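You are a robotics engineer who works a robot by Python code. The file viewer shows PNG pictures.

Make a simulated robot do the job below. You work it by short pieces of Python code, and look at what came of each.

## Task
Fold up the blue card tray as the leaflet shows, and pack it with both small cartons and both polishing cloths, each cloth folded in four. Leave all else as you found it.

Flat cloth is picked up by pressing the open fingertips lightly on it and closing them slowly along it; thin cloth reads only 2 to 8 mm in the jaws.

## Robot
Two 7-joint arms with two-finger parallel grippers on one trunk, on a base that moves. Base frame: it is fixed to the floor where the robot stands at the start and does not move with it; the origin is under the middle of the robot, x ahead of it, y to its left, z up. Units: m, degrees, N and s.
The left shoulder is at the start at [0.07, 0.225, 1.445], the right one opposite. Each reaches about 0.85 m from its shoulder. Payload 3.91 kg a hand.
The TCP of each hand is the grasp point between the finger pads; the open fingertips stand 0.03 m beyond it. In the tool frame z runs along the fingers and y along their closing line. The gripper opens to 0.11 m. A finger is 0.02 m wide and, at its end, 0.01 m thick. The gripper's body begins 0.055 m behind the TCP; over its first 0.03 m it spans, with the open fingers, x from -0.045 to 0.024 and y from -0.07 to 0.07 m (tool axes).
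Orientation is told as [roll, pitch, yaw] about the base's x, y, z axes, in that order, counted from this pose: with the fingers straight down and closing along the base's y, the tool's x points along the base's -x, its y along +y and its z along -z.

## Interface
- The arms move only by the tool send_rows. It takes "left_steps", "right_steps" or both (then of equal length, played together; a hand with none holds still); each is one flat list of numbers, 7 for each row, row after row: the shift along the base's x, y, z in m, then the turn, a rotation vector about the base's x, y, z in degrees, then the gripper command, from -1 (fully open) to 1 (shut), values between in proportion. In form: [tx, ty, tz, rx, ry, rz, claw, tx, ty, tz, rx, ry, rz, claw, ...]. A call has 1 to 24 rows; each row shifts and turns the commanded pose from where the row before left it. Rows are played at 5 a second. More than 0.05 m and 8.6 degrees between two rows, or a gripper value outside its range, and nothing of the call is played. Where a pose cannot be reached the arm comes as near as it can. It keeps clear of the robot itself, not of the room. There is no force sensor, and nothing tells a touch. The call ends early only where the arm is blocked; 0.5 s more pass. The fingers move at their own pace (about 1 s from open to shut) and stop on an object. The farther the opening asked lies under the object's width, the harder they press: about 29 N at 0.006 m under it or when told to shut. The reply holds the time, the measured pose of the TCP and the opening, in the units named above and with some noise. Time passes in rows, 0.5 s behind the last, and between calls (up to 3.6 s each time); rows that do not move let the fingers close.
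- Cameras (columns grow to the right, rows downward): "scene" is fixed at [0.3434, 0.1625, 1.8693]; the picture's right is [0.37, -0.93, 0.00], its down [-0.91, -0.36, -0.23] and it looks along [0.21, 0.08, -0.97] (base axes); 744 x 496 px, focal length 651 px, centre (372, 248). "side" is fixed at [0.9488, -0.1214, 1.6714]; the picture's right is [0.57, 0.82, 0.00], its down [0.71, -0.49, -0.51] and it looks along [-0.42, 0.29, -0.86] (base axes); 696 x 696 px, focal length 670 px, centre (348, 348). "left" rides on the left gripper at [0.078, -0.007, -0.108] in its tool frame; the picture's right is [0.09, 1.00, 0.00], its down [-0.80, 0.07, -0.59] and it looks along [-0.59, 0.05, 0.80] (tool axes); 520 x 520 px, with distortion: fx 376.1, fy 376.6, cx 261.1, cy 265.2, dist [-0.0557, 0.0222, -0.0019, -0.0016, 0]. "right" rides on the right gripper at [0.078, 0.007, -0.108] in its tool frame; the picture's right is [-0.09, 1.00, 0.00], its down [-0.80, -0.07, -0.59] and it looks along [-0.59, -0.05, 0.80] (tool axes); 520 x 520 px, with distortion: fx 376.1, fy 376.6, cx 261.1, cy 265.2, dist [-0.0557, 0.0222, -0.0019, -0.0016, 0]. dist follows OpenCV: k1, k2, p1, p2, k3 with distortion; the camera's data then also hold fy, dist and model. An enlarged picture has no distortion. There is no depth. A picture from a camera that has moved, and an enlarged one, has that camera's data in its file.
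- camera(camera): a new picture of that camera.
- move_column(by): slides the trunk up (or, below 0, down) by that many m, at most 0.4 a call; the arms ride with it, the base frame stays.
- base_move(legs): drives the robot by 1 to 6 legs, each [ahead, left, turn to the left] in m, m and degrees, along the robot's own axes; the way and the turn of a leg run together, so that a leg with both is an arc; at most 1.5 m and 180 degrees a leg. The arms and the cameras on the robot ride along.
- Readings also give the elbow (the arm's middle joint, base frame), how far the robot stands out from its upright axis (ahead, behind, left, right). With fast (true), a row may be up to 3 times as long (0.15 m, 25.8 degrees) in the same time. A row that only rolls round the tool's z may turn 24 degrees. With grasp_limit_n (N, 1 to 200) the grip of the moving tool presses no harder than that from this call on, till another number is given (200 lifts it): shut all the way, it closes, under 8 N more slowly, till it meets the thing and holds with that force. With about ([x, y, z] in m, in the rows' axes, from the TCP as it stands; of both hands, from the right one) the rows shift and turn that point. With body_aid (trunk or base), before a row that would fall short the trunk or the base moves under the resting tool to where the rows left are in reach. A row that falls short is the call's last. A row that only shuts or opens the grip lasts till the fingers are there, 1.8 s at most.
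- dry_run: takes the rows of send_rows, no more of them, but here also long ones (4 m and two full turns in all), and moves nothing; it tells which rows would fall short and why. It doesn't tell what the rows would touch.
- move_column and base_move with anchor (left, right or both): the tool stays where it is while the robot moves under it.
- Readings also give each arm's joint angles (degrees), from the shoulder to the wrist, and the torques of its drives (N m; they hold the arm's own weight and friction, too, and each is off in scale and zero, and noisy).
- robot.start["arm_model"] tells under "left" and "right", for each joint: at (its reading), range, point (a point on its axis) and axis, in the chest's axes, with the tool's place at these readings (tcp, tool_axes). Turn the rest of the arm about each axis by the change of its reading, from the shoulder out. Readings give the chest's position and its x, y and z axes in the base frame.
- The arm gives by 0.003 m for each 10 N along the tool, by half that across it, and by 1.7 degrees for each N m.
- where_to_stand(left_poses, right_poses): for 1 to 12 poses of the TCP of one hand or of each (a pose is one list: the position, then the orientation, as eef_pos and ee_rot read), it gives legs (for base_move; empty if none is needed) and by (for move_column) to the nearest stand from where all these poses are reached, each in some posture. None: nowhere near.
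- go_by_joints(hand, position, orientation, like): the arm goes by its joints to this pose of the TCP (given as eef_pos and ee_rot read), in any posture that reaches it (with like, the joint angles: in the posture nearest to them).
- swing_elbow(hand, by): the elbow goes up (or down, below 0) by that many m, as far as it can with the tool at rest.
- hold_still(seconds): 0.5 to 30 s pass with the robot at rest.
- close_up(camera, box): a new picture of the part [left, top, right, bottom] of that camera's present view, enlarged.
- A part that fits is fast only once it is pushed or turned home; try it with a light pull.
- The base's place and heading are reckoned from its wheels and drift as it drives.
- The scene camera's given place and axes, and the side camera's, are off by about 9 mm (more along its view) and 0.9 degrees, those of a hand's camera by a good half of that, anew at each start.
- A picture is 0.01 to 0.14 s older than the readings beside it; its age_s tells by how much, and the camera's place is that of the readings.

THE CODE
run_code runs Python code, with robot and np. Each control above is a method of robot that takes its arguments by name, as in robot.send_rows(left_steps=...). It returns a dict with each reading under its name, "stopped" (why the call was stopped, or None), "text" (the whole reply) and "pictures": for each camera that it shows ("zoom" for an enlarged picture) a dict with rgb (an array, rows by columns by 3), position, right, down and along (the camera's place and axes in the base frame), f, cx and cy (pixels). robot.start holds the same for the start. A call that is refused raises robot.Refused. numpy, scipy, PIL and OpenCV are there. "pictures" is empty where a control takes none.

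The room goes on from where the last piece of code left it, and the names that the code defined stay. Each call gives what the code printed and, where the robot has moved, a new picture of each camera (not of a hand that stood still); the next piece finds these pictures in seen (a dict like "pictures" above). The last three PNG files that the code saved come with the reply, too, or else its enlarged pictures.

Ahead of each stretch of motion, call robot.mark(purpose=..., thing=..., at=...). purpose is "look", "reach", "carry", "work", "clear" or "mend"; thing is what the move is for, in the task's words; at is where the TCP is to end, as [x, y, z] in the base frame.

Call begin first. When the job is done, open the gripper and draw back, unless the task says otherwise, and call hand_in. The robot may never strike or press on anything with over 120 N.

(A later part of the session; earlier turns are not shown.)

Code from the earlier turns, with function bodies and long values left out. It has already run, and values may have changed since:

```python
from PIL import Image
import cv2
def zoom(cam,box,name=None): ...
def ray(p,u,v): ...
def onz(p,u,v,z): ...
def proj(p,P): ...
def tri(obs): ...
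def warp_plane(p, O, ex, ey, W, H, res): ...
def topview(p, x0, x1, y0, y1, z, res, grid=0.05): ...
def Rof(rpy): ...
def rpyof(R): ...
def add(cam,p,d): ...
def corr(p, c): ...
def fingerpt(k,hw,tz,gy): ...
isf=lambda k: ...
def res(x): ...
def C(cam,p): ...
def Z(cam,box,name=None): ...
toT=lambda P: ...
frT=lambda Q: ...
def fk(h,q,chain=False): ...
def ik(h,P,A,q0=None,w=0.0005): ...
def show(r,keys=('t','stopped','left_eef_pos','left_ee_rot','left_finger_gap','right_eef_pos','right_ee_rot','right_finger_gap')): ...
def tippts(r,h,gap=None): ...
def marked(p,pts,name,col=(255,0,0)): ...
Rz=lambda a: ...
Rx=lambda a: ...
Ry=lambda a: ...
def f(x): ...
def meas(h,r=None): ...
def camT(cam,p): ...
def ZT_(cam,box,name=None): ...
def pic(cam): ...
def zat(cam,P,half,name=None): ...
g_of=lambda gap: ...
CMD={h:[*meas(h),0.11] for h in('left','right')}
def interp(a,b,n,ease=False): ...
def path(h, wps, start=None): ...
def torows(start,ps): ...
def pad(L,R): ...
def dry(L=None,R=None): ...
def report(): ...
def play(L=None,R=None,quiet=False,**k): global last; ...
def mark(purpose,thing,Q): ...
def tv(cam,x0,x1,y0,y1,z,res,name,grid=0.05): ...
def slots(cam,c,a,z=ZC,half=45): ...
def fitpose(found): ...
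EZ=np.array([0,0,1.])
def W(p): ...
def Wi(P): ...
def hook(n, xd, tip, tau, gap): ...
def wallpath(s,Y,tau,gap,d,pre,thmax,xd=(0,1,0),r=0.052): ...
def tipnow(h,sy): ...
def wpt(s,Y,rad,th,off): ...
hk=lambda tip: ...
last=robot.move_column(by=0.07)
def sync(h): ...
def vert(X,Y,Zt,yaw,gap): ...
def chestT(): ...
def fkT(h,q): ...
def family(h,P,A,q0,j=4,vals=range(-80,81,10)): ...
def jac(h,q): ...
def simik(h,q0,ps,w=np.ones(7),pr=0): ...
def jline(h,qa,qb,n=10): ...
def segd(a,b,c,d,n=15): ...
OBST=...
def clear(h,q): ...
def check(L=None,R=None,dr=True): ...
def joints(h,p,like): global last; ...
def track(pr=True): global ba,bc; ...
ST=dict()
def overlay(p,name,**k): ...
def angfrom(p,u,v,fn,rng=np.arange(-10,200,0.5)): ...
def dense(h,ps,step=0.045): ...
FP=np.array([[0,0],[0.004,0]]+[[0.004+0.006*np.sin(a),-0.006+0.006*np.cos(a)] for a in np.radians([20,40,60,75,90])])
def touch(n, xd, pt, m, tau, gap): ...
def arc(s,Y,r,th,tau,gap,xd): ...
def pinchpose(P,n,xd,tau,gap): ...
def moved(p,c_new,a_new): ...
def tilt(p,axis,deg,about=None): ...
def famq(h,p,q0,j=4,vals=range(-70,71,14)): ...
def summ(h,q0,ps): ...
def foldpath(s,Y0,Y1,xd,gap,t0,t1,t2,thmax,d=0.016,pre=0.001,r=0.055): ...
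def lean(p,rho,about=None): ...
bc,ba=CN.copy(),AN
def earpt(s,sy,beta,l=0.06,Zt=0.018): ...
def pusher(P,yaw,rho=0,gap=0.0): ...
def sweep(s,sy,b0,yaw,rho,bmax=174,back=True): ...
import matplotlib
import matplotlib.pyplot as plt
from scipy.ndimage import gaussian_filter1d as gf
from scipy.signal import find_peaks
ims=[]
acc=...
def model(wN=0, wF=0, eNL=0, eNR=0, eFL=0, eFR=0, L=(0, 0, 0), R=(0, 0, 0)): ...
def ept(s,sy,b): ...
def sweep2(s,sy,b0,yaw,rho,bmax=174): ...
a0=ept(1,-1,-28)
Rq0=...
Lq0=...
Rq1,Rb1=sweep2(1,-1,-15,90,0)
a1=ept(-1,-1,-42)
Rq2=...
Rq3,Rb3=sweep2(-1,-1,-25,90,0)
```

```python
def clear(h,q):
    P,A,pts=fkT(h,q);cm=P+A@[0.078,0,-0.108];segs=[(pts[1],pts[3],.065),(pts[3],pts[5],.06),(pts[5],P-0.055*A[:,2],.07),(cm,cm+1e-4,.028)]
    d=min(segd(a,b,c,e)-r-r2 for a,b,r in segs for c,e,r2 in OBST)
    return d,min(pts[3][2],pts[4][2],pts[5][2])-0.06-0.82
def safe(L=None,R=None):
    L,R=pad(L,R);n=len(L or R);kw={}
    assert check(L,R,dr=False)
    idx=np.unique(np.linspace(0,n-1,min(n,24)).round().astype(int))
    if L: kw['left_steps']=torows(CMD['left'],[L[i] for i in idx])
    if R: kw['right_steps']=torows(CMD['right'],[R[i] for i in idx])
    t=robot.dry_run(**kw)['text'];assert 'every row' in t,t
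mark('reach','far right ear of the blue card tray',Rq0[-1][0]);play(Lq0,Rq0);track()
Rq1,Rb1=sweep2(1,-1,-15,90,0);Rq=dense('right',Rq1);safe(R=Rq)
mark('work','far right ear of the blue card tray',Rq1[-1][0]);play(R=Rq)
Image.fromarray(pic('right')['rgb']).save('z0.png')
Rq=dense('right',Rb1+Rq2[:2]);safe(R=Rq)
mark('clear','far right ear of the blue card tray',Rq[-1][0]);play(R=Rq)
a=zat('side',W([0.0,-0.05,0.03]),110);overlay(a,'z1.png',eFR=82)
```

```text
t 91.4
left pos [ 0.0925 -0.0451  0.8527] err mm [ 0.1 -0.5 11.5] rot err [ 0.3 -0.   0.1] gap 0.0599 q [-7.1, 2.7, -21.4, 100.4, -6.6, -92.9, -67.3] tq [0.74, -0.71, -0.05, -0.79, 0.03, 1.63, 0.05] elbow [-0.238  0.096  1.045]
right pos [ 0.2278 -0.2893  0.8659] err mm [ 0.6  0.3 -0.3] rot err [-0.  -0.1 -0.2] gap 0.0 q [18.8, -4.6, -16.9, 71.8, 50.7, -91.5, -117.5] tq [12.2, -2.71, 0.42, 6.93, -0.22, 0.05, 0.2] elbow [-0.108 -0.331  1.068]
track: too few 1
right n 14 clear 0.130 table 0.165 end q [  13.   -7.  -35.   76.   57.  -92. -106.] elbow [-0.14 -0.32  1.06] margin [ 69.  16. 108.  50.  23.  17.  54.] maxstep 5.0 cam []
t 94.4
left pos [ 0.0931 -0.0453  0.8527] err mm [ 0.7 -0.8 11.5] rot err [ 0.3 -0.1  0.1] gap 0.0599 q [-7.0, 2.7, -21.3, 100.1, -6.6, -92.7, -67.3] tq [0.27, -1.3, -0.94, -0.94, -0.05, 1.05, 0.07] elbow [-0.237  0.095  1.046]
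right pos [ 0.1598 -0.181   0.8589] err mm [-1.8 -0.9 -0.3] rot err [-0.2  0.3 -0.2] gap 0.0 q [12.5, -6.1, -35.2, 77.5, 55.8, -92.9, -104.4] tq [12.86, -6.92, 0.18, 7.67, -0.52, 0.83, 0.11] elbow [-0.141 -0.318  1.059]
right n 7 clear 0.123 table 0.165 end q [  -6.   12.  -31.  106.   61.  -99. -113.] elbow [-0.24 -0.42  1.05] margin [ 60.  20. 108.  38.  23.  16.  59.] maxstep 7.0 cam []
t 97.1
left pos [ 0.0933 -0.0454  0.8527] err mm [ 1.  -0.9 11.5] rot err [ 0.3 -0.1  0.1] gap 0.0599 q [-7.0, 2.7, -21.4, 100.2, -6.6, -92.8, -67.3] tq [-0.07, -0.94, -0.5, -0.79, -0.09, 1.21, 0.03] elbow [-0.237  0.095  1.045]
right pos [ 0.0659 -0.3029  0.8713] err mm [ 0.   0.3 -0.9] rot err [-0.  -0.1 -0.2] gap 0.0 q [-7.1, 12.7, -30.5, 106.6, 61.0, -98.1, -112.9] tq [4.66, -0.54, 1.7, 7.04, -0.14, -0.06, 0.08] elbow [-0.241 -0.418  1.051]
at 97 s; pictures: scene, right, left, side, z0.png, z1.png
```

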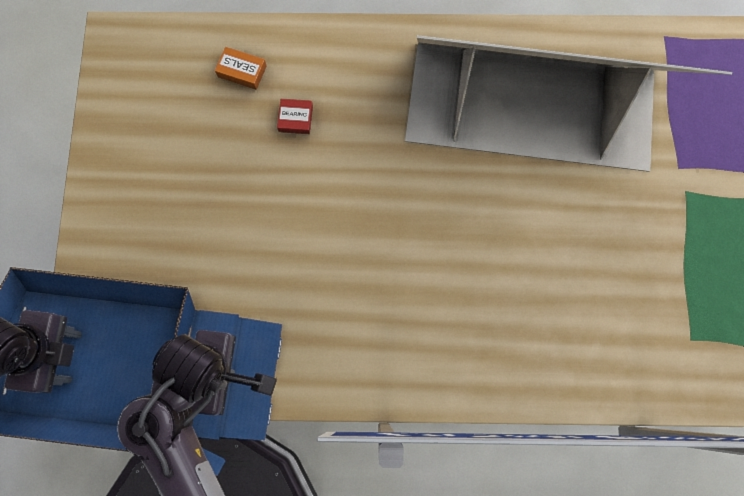

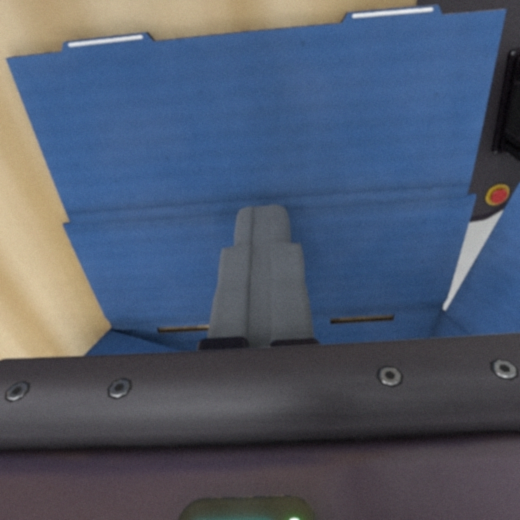

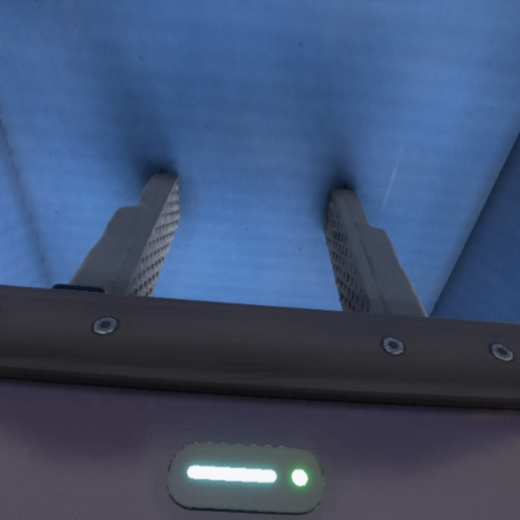

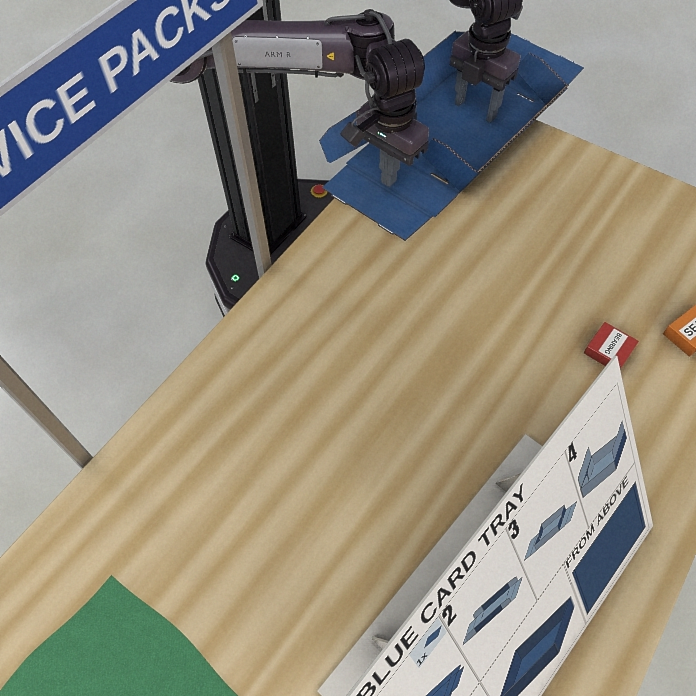

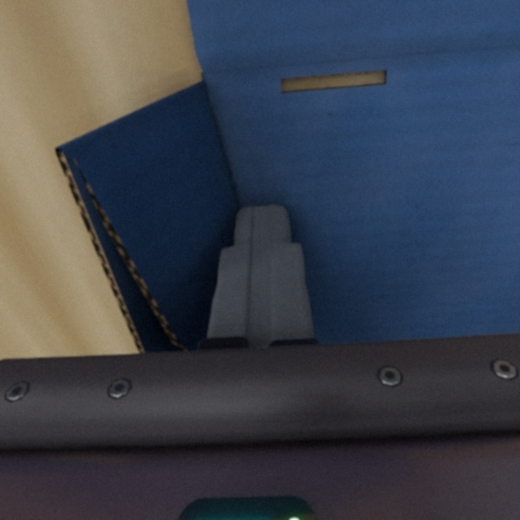

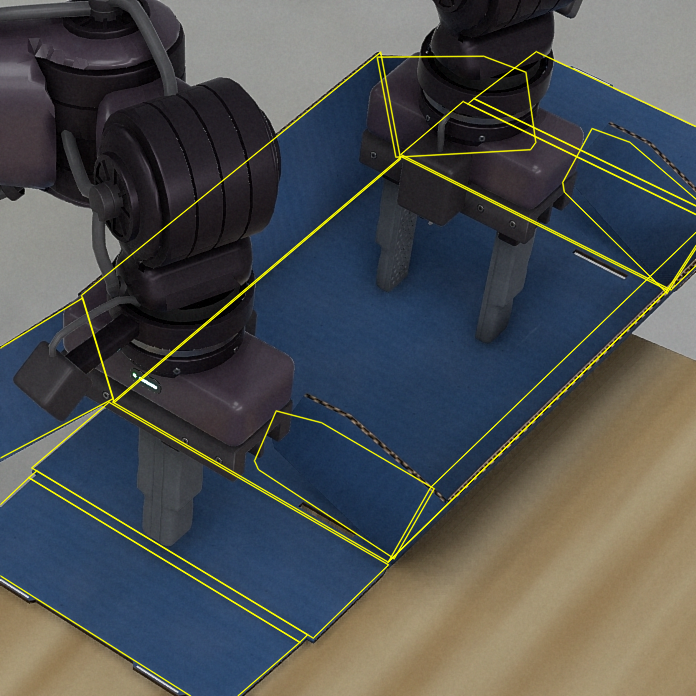

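```python
ST.update(eFR=84,wF=66)
Rq=dense('right',Rq2[2:]);safe(R=Rq)
mark('reach','near right ear of the blue card tray',Rq[-1][0]);play(R=Rq)
Rq3,Rb3=sweep2(-1,-1,-25,90,0);Rq=dense('right',Rq3);safe(R=Rq)
mark('work','near right ear of the blue card tray',Rq3[-1][0]);play(R=Rq)
Image.fromarray(pic('right')['rgb']).save('z0.png')
Rq=dense('right',Rb3[:4]+[pusher([-0.045,-0.19,0.025],90),pusher([-0.055,-0.225,0.035],90)]);safe(R=Rq)
mark('clear','near right ear of the blue card tray',Rq[-1][0]);play(R=Rq);track()
a=zat('side',W([0.0,0,0.03]),120);overlay(a,'z1.png',eNR=80)
b=zat('scene',W([0.0,-0.06,0.04]),80);overlay(b,'z2.png',eNR=80)
```

```text
right n 9 clear 0.091 table 0.173 end q [-15.  28. -62. 121.  77. -89. -96.] elbow [-0.29 -0.49  1.08] margin [28. 37. 85. 17.  6. 18. 49.] maxstep 12.0 cam []
t 100.1
left pos [ 0.0936 -0.0456  0.8527] err mm [ 1.2 -1.1 11.5] rot err [ 0.2 -0.1  0.1] gap 0.0601 q [-6.9, 2.6, -21.3, 100.1, -6.6, -92.7, -67.4] tq [-0.65, -0.24, -0.72, -0.85, -0.1, 1.0, 0.07] elbow [-0.237  0.095  1.046]
right pos [-0.0964 -0.2441  0.866 ] err mm [ 0.9 -0.  -0.2] rot err [-0.1 -0.2 -0.2] gap 0.0 q [-20.1, 28.4, -57.4, 122.8, 65.4, -86.8, -87.9] tq [-1.21, -0.41, 0.39, 6.53, -0.22, -0.14, 0.1] elbow [-0.306 -0.489  1.087]
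right n 14 clear 0.144 table 0.162 end q [ -2.  12. -59. 104.  60. -95. -85.] elbow [-0.22 -0.41  1.05] margin [42. 34. 88. 21. 20. 18. 69.] maxstep 7.0 cam []
t 103.1
left pos [ 0.0937 -0.0458  0.8527] err mm [ 1.4 -1.2 11.5] rot err [ 0.3 -0.1  0.1] gap 0.0601 q [-7.0, 2.7, -21.3, 100.2, -6.6, -92.7, -67.4] tq [0.21, -0.51, -0.53, -0.65, -0.04, 1.23, 0.11] elbow [-0.237  0.095  1.046]
right pos [ 0.0004 -0.1653  0.859 ] err mm [ 3.2 -2.  -0.2] rot err [-0.3 -0.5 -0.4] gap 0.0 q [-2.4, 12.7, -58.5, 104.7, 57.2, -94.8, -82.0] tq [1.14, -4.99, -1.52, 6.94, -0.32, -1.21, 0.14] elbow [-0.224 -0.411  1.049]
right n 6 clear 0.119 table 0.163 end q [ -17.   19.  -32.  118.   56.  -98. -104.] elbow [-0.29 -0.45  1.06] margin [49. 34. 93. 26. 28. 17. 68.] maxstep 5.0 cam []
t 105.4
left pos [ 0.0938 -0.0458  0.8527] err mm [ 1.5 -1.3 11.5] rot err [ 0.2 -0.1 -0. ] gap 0.0601 q [-6.9, 2.6, -21.3, 100.2, -6.7, -92.8, -67.4] tq [0.04, -0.7, -0.5, -1.05, -0.06, 0.87, 0.1] elbow [-0.237  0.095  1.045]
right pos [ 0.0099 -0.3081  0.887 ] err mm [-0.3 -0.5 -0.2] rot err [-0.  -0.1 -0.2] gap 0.0 q [-16.5, 19.7, -32.8, 118.7, 58.5, -97.8, -105.4] tq [2.28, 0.48, 1.44, 7.03, -0.11, 0.03, 0.15] elbow [-0.288 -0.452  1.066]
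tray [ 0.0889 -0.0901] -6.3 res 2.8 n 4 moved [ 1.1 -0.8] -0.47
at 105 s; pictures: scene, right, side, z0.png, z1.png, z2.png
```

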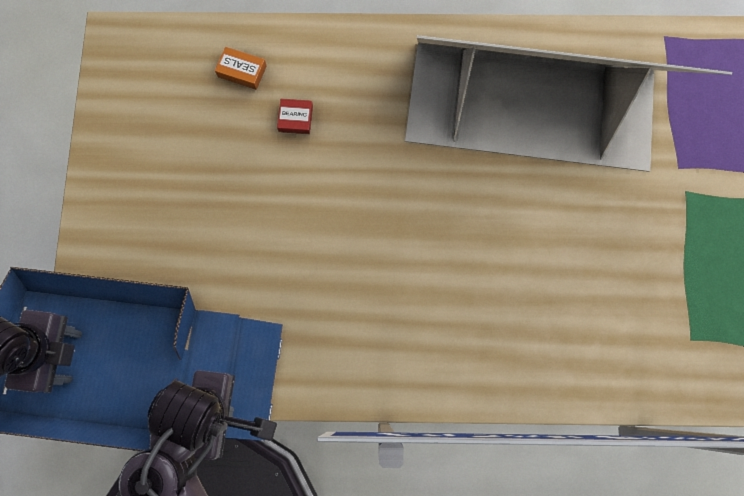

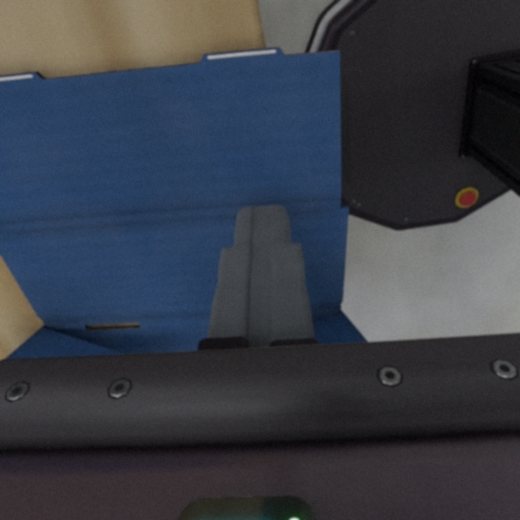

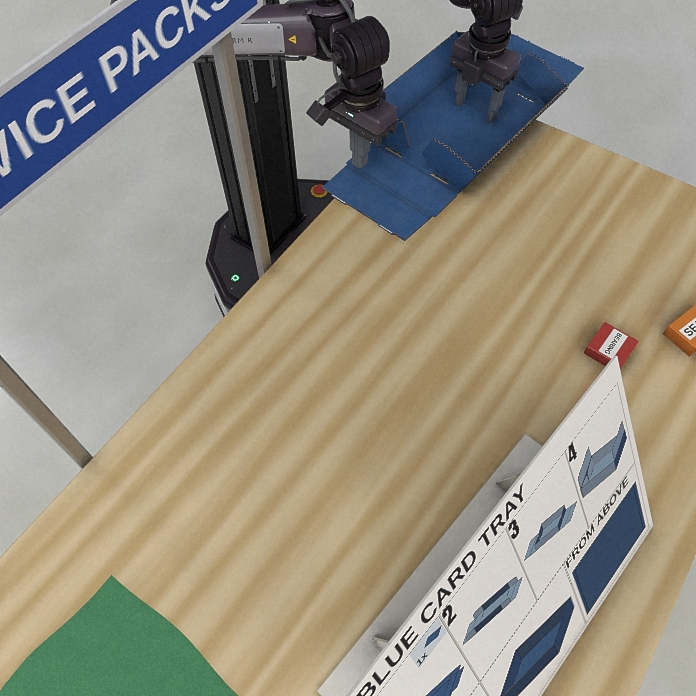

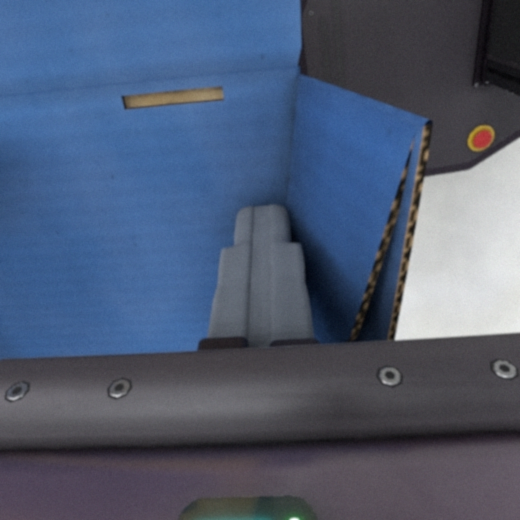

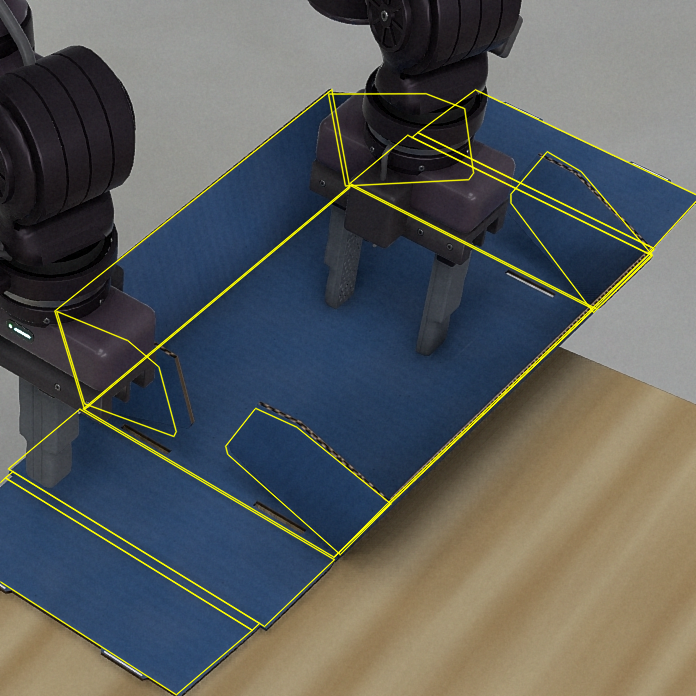

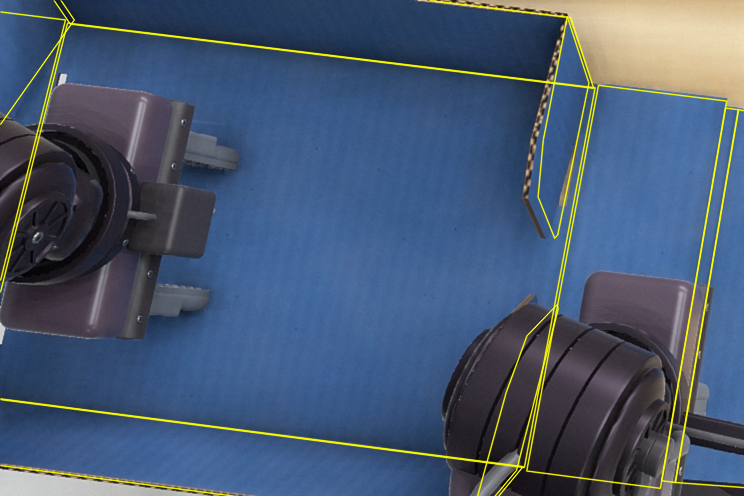

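```python
bc,ba=np.array([0.0880,-0.0894,0]),-5.85
ST.update(eNR=90,eFR=88,wN=67)
def chain(sy,X,t1,ph,a,off=0.0016,split=0.5):
    t1,t2,t3=np.radians([t1,t1+ph*split,t1+ph]);d=lambda t:np.array([0,sy*np.cos(t),np.sin(t)])
    m=np.array([0,sy*np.sin(t3),-np.cos(t3)])
    return np.array([X,sy*.1435,-.0016])+.0682*d(t1)+.0069*d(t2)+a*d(t3)+off*m,m
def raisepath(sy,X,xd,gap,t0,d=0.014):
    n=np.array([0,sy,0.]);out=[]
    for ps in (0,2,5,9,14,20,27,34,41,48,55):
        tau=t0*(1-0.55*ps/55);t=np.radians(tau);z=-np.cos(t)*EZ-np.sin(t)*n;a=np.radians(ps)
        rad=0.141-0.0004-0.0058*min(ps/45,1)
        E=np.array([X,sy*.1435,-.0016])+rad*(n*np.cos(a)+EZ*np.sin(a))+0.0016*(n*np.sin(a)-EZ*np.cos(a))
        tip=E+(d+0.006*ps/55)*z;out.append(hook(n,xd,tip,tau,gap))
    P,m=chain(sy,X,70,28,0.038)
    for k in (1,2,3):
        out.append(hook(n,xd,tip+(P-tip)*k/3+0.004*np.sin(np.pi*k/3)*EZ,t0*0.45*(1-k/3),gap))
    for t1 in (79,86,90):
        P,m=chain(sy,X,t1,28,0.036);out.append(touch(n,xd,P,m,0,gap))
    return out
for xd in((1,0,0),(-1,0,0)):
    rp=raisepath(-1,-0.079,xd,0.08,16)
    outv=Rz(ba)@[0,-0.012,0]
    pre=[rp[0][0]+outv+[0,0,0.035],rp[0][1],0.08]
    app=path('right',[(*pre,0.03),(rp[0][0]+outv,None,None,0.014),(rp[0][0]+outv*.25,None,None,0.006)])
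    print(xd,len(app),summ('right',last['right_joint angles'],app+rp))
    dry(R=app[::2]+rp[::2])
    for q in famq('right',pre,[-10,0,-10,110,0,-95,-170 if xd[0]>0 else 0],vals=range(-70,71,20)): print('   ',summ('right',q,app[-5:]+rp))
```

```text
(1, 0, 0) 17 q0 [ -16   20  -33  119   58  -98 -105] end [  -5   13  -47  122   14 -110 -140] J2 -27..17 J6 -110..-87 J5 14..56 margin -44 clear 0.07 step 10
right hand would fall short: row 4, 5, 6, 7, 8, 9, 10, 11, 12, 13 (row 4: the arm would meet the robot's body; short by 0.002 m and 3.0 degrees; another posture of the arm reaches the last pose; with body_aid the robot looks for a place from which the rows are in reach)
(-1, 0, 0) 17 q0 [ -16   20  -33  119   58  -98 -105] end [  13   21  -68  119   55 -115   21] J2 -10..29 J6 -115..-96 J5 55..98 margin -14 clear 0.07 step 12
right hand would fall short: row 7, 8, 9, 10, 11, 14, 15, 16, 17, 18 (row 7: the arm would meet the robot's body; short by 0.005 m and 3.0 degrees; another posture of the arm reaches the last pose; with body_aid the robot looks for a place from which the rows are in reach)
    q0 [-30 -20   7 123  30 -94 -41] end [  -1   15  -52  121   25 -110   35] J2 -25..20 J6 -110..-88 J5 25..35 margin -2 clear 0.07 step 10
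    q0 [-28 -14   2 122  50 -95 -52] end [   4   18  -59  120   38 -112   29] J2 -22..24 J6 -112..-88 J5 38..55 margin 1 clear 0.07 step 11
    q0 [-25  -7  -4 120  70 -99 -63] end [  10   20  -64  120   48 -113   24] J2 -19..27 J6 -113..-90 J5 48..73 margin 2 clear 0.07 step 12
at 105 s; pictures: scene, side
```

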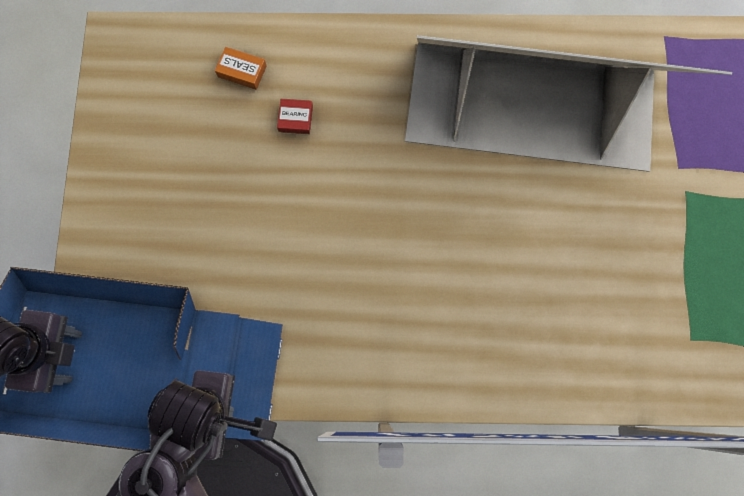

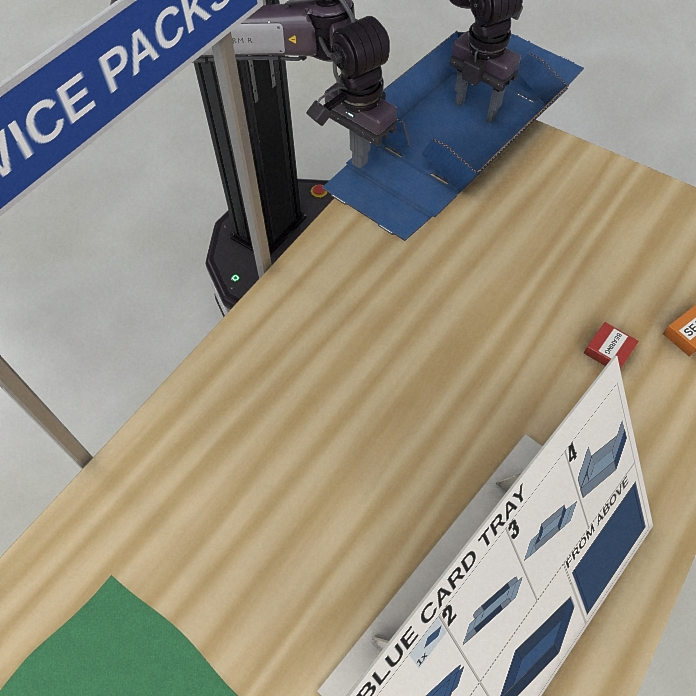

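```python
def fwd(p,sig,gapside=None):
    # lean the tool's top toward the robot, about the tray's y through the fingertips' middle
    return tilt(p,Rz(ba)@[0,-1,0],sig,about=p[0]+0.02*p[1][:,2])
for xd in((1,0,0),(-1,0,0)):
  for sig,t0 in((20,14),(30,14),(30,18)):
    rp=[fwd(p,sig) for p in raisepath(-1,-0.083,xd,0.08,t0)]
    outv=Rz(ba)@[0,-0.012,0]
    pre=[rp[0][0]+outv+[0,0,0.035],rp[0][1],0.08]
    app=path('right',[(*pre,0.03),(rp[0][0]+outv,None,None,0.014),(rp[0][0]+outv*.25,None,None,0.006)])
    print(xd,sig,t0,len(app),summ('right',last['right_joint angles'],app+rp))
    for q in famq('right',pre,[-30,0,-10,120,0,-60,-150 if xd[0]>0 else 0],j=1,vals=(0,10,20)): print('      ',summ('right',q,app[-5:]+rp))
```

```text
(1, 0, 0) 20 14 17 q0 [ -16   20  -33  119   58  -98 -105] end [  33   30  -99  126   52 -101 -129] J2 -28..44 J6 -101..-57 J5 -45..66 margin -13 clear -0.00 step 34
       q0 [ -47    0   12  128  -42  -54 -143] end [  17   32  -79  128   19  -98 -113] J2 1..46 J6 -98..-50 J5 -39..29 margin 6 clear 0.05 step 20
       q0 [ -48   10    8  128  -39  -51 -135] end [  14   32  -75  128   11  -98 -109] J2 10..46 J6 -98..-48 J5 -37..20 margin 6 clear 0.06 step 18
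       q0 [ -48   20    4  129  -36  -49 -128] end [  11   31  -71  128    4  -98 -105] J2 20..45 J6 -98..-46 J5 -33..11 margin 6 clear 0.08 step 16
(1, 0, 0) 30 14 18 q0 [ -16   20  -33  119   58  -98 -105] end [ -38  -13  -52  123   77  -34 -225] J2 -13..20 J6 -94..-34 J5 -14..77 margin -54 clear 0.11 step 15
       q0 [ -55    0    8  129  -25  -40 -159] end [ -50  -23  -47  125   64  -27 -231] J2 -23..-0 J6 -48..-27 J5 -24..64 margin -59 clear 0.11 step 13
       q0 [ -56   10    4  129  -20  -38 -153] end [ -43  -18  -50  124   71  -30 -228] J2 -18..10 J6 -49..-30 J5 -19..71 margin -56 clear 0.11 step 14
       q0 [ -56   20    0  129  -14  -37 -146] end [ -37  -13  -53  123   78  -34 -225] J2 -13..20 J6 -50..-34 J5 -13..78 margin -54 clear 0.11 step 15
(1, 0, 0) 30 18 18 q0 [ -16   20  -33  119   58  -98 -105] end [ -45  -19  -49  124   69  -30 -228] J2 -19..20 J6 -94..-30 J5 -31..69 margin -57 clear 0.10 step 17
       q0 [ -54    0   13  128  -37  -37 -152] end [ -50  -24  -47  125   63  -27 -231] J2 -24..-0 J6 -48..-27 J5 -35..63 margin -59 clear 0.10 step 16
       q0 [ -55   10    9  128  -30  -35 -146] end [ -44  -18  -49  124   70  -30 -228] J2 -18..10 J6 -49..-30 J5 -29..70 margin -56 clear 0.10 step 17
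       q0 [ -56   20    4  128  -24  -34 -141] end [ -38  -13  -52  123   77  -33 -225] J2 -13..20 J6 -51..-30 J5 -23..77 margin -54 clear 0.10 step 19
(-1, 0, 0) 20 14 17 q0 [ -16   20  -33  119   58  -98 -105] end [   9 -114   66  128   11  -12  -97] J2 -114..16 J6 -97..-12 J5 -4..71 margin -91 clear 0.09 step 18
       q0 [-47   0  12 128 -42 -54  37] end [ 17  32 -79 128  19 -98  67] J2 1..46 J6 -98..-50 J5 -39..29 margin 6 clear 0.05 step 20
       q0 [-48  10   8 128 -40 -51  45] end [ 14  32 -75 128  11 -98  71] J2 10..46 J6 -98..-48 J5 -37..20 margin 6 clear 0.06 step 18
       q0 [-48  20   4 129 -36 -49  52] end [ 11  31 -71 128   4 -98  75] J2 20..45 J6 -98..-46 J5 -33..11 margin 6 clear 0.08 step 16
(-1, 0, 0) 30 14 17 q0 [ -16   20  -33  119   58  -98 -105] end [  33 -113   95  128   -1  -12  -83] J2 -113..15 J6 -95..-12 J5 -57..67 margin -90 clear 0.10 step 26
       q0 [-55   0   8 129 -25 -40  21] end [-50 -23 -47 125  64 -27 -51] J2 -23..-0 J6 -48..-27 J5 -24..64 margin -0 clear 0.11 step 13
       q0 [-56  10   4 129 -20 -38  28] end [-43 -18 -50 124  71 -30 -48] J2 -18..10 J6 -49..-30 J5 -19..71 margin 5 clear 0.11 step 14
       q0 [-56  20   0 129 -14 -37  34] end [-37 -13 -53 123  78 -34 -45] J2 -13..20 J6 -50..-34 J5 -13..78 margin 6 clear 0.11 step 15
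(-1, 0, 0) 30 18 17 q0 [ -16   20  -33  119   58  -98 -105] end [ 113  -33  225  125  -59  -25 -112] J2 -69..15 J6 -96..-25 J5 -59..67 margin -78 clear 0.09 step 38
       q0 [-54   0  13 128 -37 -37  28] end [-51 -24 -47 125  63 -27 -51] J2 -24..-0 J6 -48..-27 J5 -35..63 margin -1 clear 0.10 step 16
       q0 [-55  10   9 128 -30 -35  34] end [-44 -18 -49 124  70 -30 -48] J2 -18..10 J6 -49..-30 J5 -29..70 margin 5 clear 0.10 step 17
       q0 [-56  20   4 128 -24 -34  39] end [-38 -13 -52 123  77 -33 -45] J2 -13..20 J6 -51..-30 J5 -23..77 margin 6 clear 0.10 step 19
at 105 s; pictures: none, as the robot has not moved
```

```python
def raise2(sy,X0,X1,yaw,rho0,d=0.022,half=0.0098,t1max=90,rho1=0):
    n=np.array([0,sy,0.]);out=[]
    def pz(tipedge,rho): return pusher(tipedge+n*half,yaw,rho)
    for ps in (0,1.5,4,8,13,19,26,33,40,47,54):
        a=np.radians(ps);rad=0.141-0.0008-0.0006*min(ps,4)/4-0.0052*min(ps/45,1);rho=rho0+(rho1-rho0)*ps/54
        E=np.array([X0,sy*.1435,-.0016])+rad*(n*np.cos(a)+EZ*np.sin(a))+0.0016*(n*np.sin(a)-EZ*np.cos(a))
        tip=E-d*EZ+np.array([0,d*np.sin(np.radians(rho)),0]);out.append(pz(tip,rho))
    P,m=chain(sy,(X0+X1)/2,70,28,0.036)
    for k in (1,2,3): out.append(pz(tip+(P-tip)*k/3+0.004*np.sin(np.pi*k/3)*EZ,rho1))
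    for t1 in (79,86,t1max):
        P,m=chain(sy,X1,t1,28,0.033);out.append(pz(P,rho1))
    return out
rp=raise2(-1,-0.081,-0.07,90,3)
outv=Rz(ba)@[0,-0.008,0]
app=path('right',[(*pusher([-0.075,-0.27,0.025],90,2),0.025),(rp[0][0]+outv+[0,0,0.032],rp[0][1],0,0.02),(rp[0][0]+outv+[0,0,0.012],None,None,0.02),(rp[0][0]+outv*.8,None,None,0.014),(rp[0][0]+outv*.25,None,None,0.006)])
print(rp[0][0],summ('right',last['right_joint angles'],app+rp));dry(R=app+rp)
print([round(clear('right',q)[0],3) for q in simik('right',last['right_joint angles'],app+rp[:4])])
```

```text
[-0.0224 -0.3735  0.827 ] q0 [ -16   20  -33  119   58  -98 -105] end [   1   25  -54  125   46 -111  -72] J2 -10..31 J6 -111..-82 J5 46..63 margin 4 clear 0.04 step 7
right hand would fall short: row 7 (row 7: the arm would meet the robot's body; short by 0.011 m and 0.0 degrees; another posture of the arm reaches the last pose; with body_aid the robot looks for a place from which the rows are in reach)
[np.float64(0.102), np.float64(0.086), np.float64(0.071), np.float64(0.055), np.float64(0.04), np.float64(0.04), np.float64(0.041), np.float64(0.046), np.float64(0.047), np.float64(0.048), np.float64(0.049), np.float64(0.051)]
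at 105 s; pictures: scene, side
```

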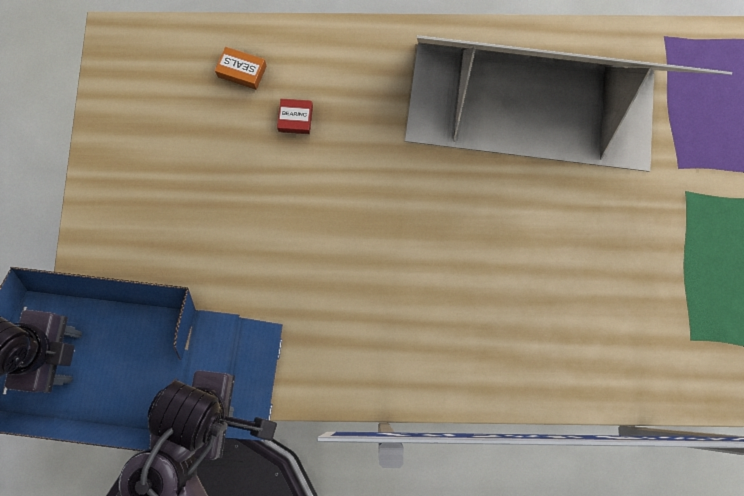

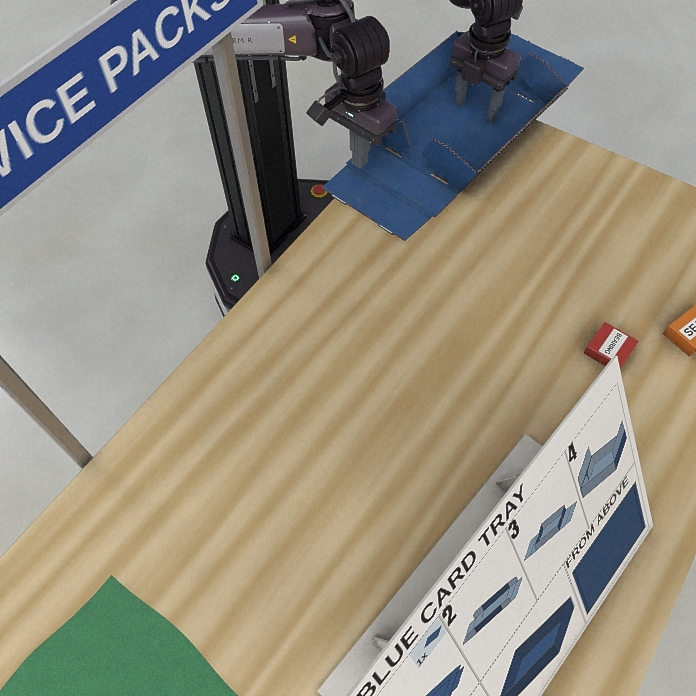

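```python
rp=raise2(-1,-0.081,-0.07,90,0,d=0.019)
app=path('right',[(*pusher([-0.075,-0.27,0.025],90,0),0.025),(rp[0][0]+outv+[0,0,0.030],rp[0][1],0,0.02),(rp[0][0]+outv+[0,0,0.012],None,None,0.02),(rp[0][0]+outv*.8,None,None,0.014),(rp[0][0]+outv*.25,None,None,0.006)])
print(summ('right',last['right_joint angles'],app+rp));safe(R=app+rp)
mark('reach','right end wall of the blue card tray',app[-1][0]);play(R=app)
Image.fromarray(pic('right')['rgb']).save('z0.png')
mark('work','right end wall of the blue card tray',rp[-1][0]);play(R=dense('right',rp[:7]))
a=zat('side',W([0.0,-0.17,0.04]),75);overlay(a,'z1.png',R=(14,12,12))
```

```text
q0 [ -16   20  -33  119   58  -98 -105] end [   1   25  -54  125   46 -111  -72] J2 -4..31 J6 -111..-82 J5 46..62 margin 4 clear 0.05 step 7
right n 25 clear 0.045 table 0.140 end q [   1.   25.  -54.  125.   46. -111.  -72.] elbow [-0.21 -0.47  1.07] margin [37. 19. 93. 13. 22.  4. 35.] maxstep 7.0 cam []
t 107.6
left pos [ 0.0939 -0.0459  0.8527] err mm [ 1.5 -1.4 11.5] rot err [ 0.2 -0.1 -0. ] gap 0.0601 q [-6.9, 2.6, -21.3, 100.2, -6.7, -92.8, -67.4] tq [-0.49, 0.04, -0.7, -0.82, -0.03, 0.81, 0.15] elbow [-0.237  0.095  1.045]
right pos [-0.0233 -0.3751  0.8294] err mm [-0.7  0.1 -0.6] rot err [-0.  -0.1 -0.2] gap 0.0 q [-28.9, -5.1, -5.8, 113.7, 56.7, -81.3, -138.0] tq [0.71, -0.79, -0.55, 6.55, -0.08, -0.12, 0.15] elbow [-0.348 -0.332  1.074]
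t 109.4
left pos [ 0.094  -0.046   0.8527] err mm [ 1.6 -1.4 11.5] rot err [ 0.3 -0.1 -0. ] gap 0.0601 q [-6.9, 2.7, -21.3, 100.2, -6.7, -92.8, -67.5] tq [-0.44, -1.08, -1.05, -0.96, -0.06, 0.87, 0.19] elbow [-0.237  0.096  1.045]
right pos [-0.0216 -0.3585  0.8892] err mm [-0.8 -2.1 -0.8] rot err [-0.2 -0.1 -0.3] gap 0.0 q [-26.9, 18.2, -22.3, 124.1, 62.4, -95.3, -118.4] tq [0.47, -0.88, 0.14, 7.27, -0.41, -0.5, 0.07] elbow [-0.336 -0.447  1.08 ]
at 109 s; pictures: scene, right, side, z0.png, z1.png
```

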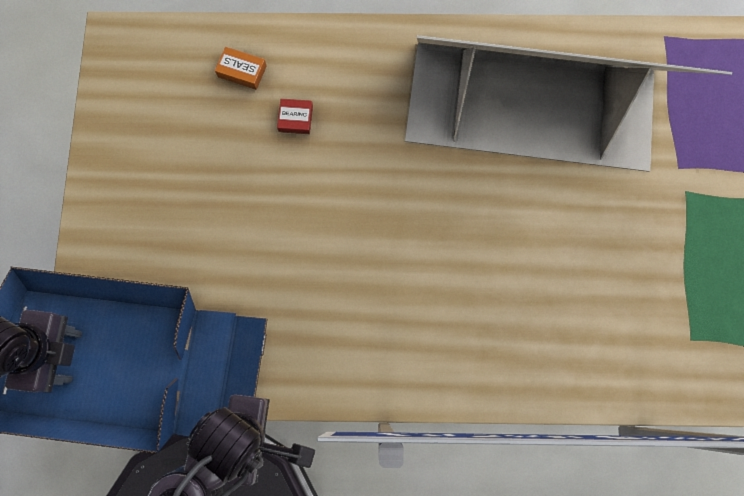

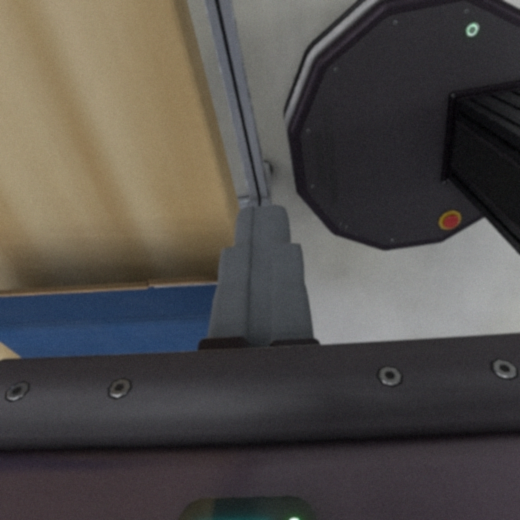

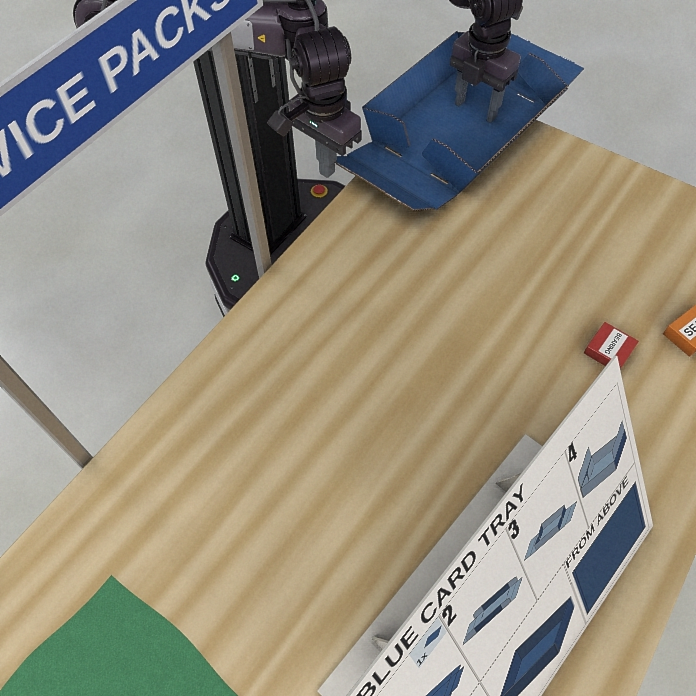

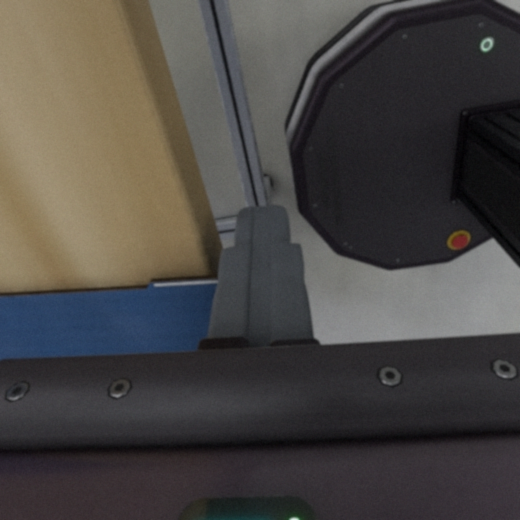

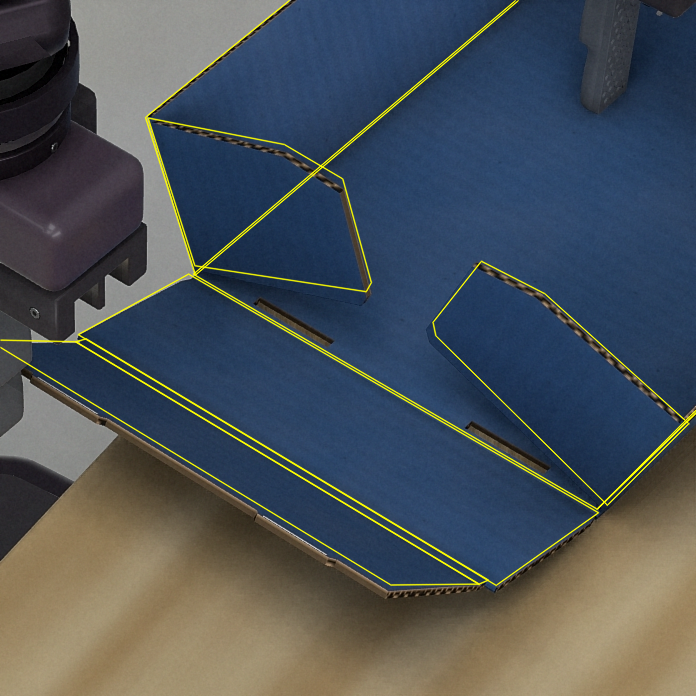

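```python
Rq=dense('right',rp[7:]);Rq+=[Rq[-1]];safe(R=Rq)
play(R=Rq)
a=zat('side',W([0.0,-0.12,0.06]),85);overlay(a,'z0.png',R=(90,14,14))
b=zat('scene',W([0.03,-0.13,0.07]),55);overlay(b,'z1.png',R=(90,14,14))
```

```text
right n 11 clear 0.078 table 0.185 end q [   1.   24.  -54.  125.   46. -111.  -72.] elbow [-0.21 -0.47  1.06] margin [42. 46. 93. 13. 23.  4. 61.] maxstep 7.0 cam []
t 111.8
left pos [ 0.0941 -0.046   0.8527] err mm [ 1.7 -1.5 11.5] rot err [ 0.2 -0.1 -0.1] gap 0.0601 q [-6.9, 2.6, -21.3, 100.1, -6.7, -92.7, -67.4] tq [-0.62, -0.38, -0.44, -0.84, 0.03, 0.75, 0.11] elbow [-0.237  0.095  1.046]
right pos [ 0.0046 -0.2192  0.9553] err mm [ 0.2 -0.1 -0.1] rot err [-0.2 -0.1 -0.3] gap 0.0 q [0.6, 25.3, -54.1, 125.2, 46.0, -110.8, -71.7] tq [4.63, -1.08, 1.9, 6.6, -0.12, 0.03, 0.08] elbow [-0.208 -0.475  1.068]
at 112 s; pictures: scene, right, side, z0.png, z1.png
```

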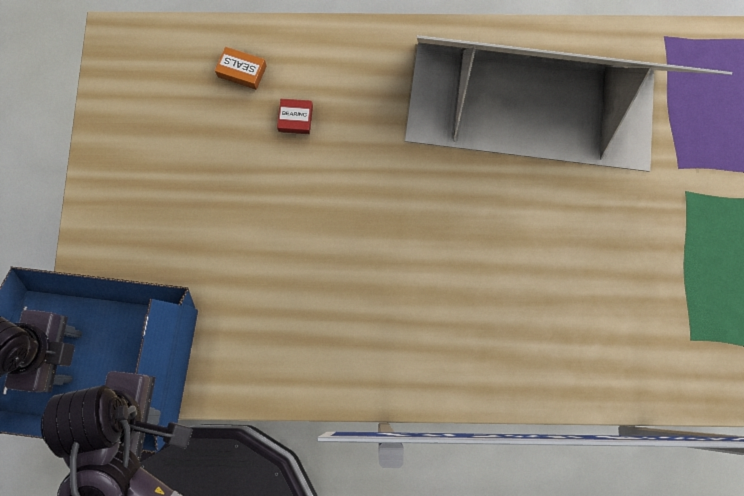

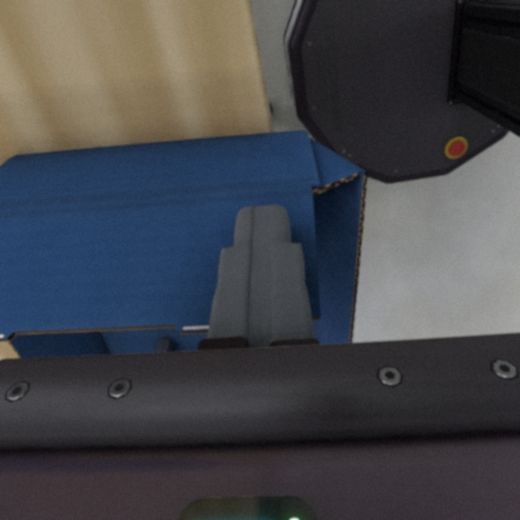

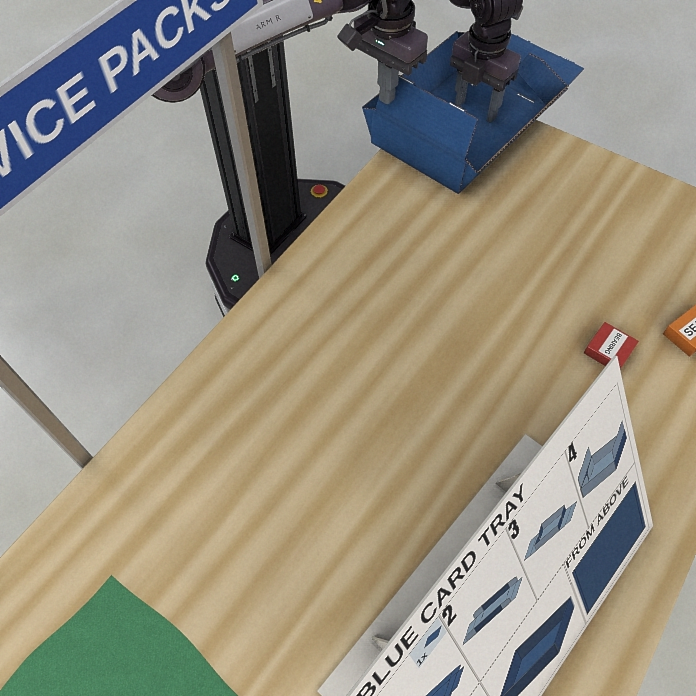

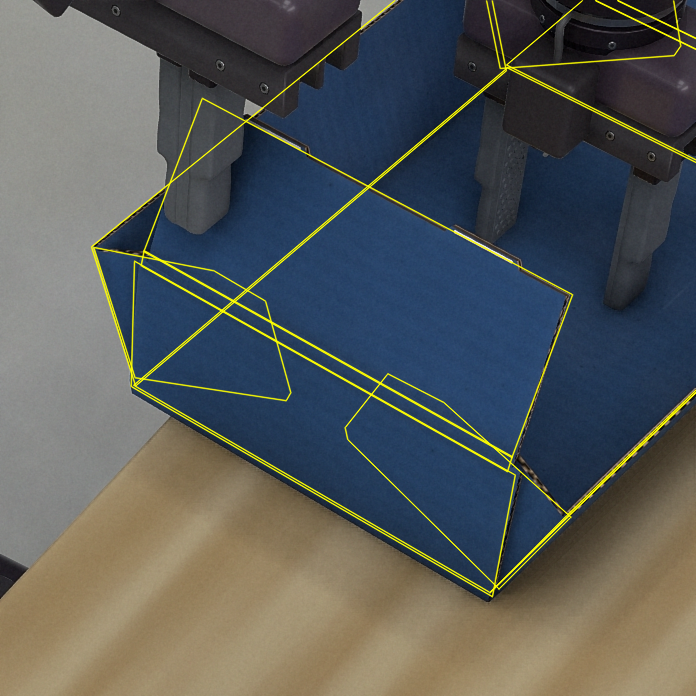

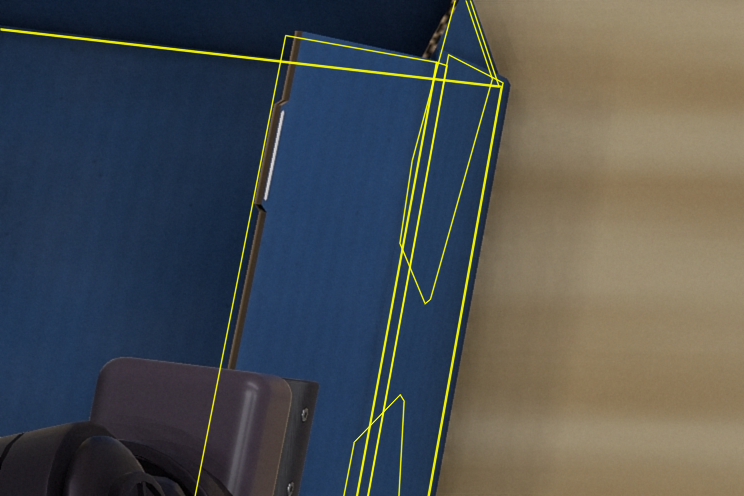

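```python
def tipsup(m,sy,gap):
    # offset (from the fingertips' middle) of the inner finger's point that touches a panel with normal m
    o=np.array([0,-sy,0.]);pts=[o*(gap/2+0.0008+a)-EZ*b for a,b in FP]
    return min(pts,key=lambda p:p@m)
def foldover(sy,X0,X1,y0,y1,rho=0):
    out=[];N=12
    for k in range(1,N+1):
        u=k/N;ph=28+(77-28)*u**1.5;P,m=chain(sy,X0+(X1-X0)*min(1,u*1.4),90.5,ph,0.033-0.003*u)
        out.append(pusher(P-tipsup(m,sy,0),y0+(y1-y0)*u,rho))
    return out
Rq=dense('right',foldover(-1,-0.07,0.0,90,180));print(Wi(Rq[-1][0]),len(Rq))
tz=Wi(Rq[-1][0])[2]-0.03
G=0.046;Yc=-(0.1451+0.004-G/2)
Ro=[pusher([0,Wi(Rq[-1][0])[1],tz],180,0,G)]*2+[pusher([0,Wi(Rq[-1][0])[1]+(Yc-Wi(Rq[-1][0])[1])*u,tz],180,0,G) for u in (.33,.66,1)]
print(tz,Yc)
Rd=[pusher([0,Yc,z],180,0,G) for z in(0.073,0.066,0.059,0.052,0.045)]
print(summ('right',last['right_joint angles'],Rq+Ro+Rd));safe(R=Rq+Ro+Rd)
mark('work','right inner wall of the blue card tray',Ro[-1][0]);play(R=Rq+Ro)
a=zat('side',W([0.0,-0.12,0.06]),85);overlay(a,'z0.png',R=(90,40,40),wN=76,wF=76,eNR=100,eFR=100)
b=zat('scene',W([0.03,-0.13,0.07]),55,'z1.png')
```

```text
[ 0.     -0.1165  0.1097] 12
0.07965312804128001 -0.12610000000000002
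q0 [   1   25  -54  125   46 -111  -72] end [  -5    7  -33  107   18 -100 -160] J2 7..23 J6 -110..-100 J5 18..44 margin 5 clear 0.12 step 9
right n 22 clear 0.122 table 0.166 end q [  -5.    7.  -33.  107.   18. -100. -160.] elbow [-0.23 -0.39  1.05] margin [61. 30. 95. 21. 40.  5. 12.] maxstep 9.0 cam []
t 116.1
left pos [ 0.0942 -0.046   0.8527] err mm [ 1.8 -1.4 11.5] rot err [ 0.1 -0.1 -0. ] gap 0.0601 q [-6.9, 2.5, -21.3, 100.2, -6.7, -92.8, -67.5] tq [-0.76, 0.04, 0.19, -1.2, 0.03, 0.58, 0.12] elbow [-0.237  0.095  1.045]
right pos [ 0.0759 -0.2137  0.9339] err mm [0.7 1.1 2. ] rot err [ 0.5 -0.3  0.3] gap 0.0461 q [-4.6, 7.2, -31.6, 113.4, 14.7, -105.6, -156.8] tq [3.47, -1.77, 1.51, 5.2, -0.2, -0.25, 0.06] elbow [-0.229 -0.388  1.046]
at 116 s; pictures: scene, right, side, z0.png, z1.png
```

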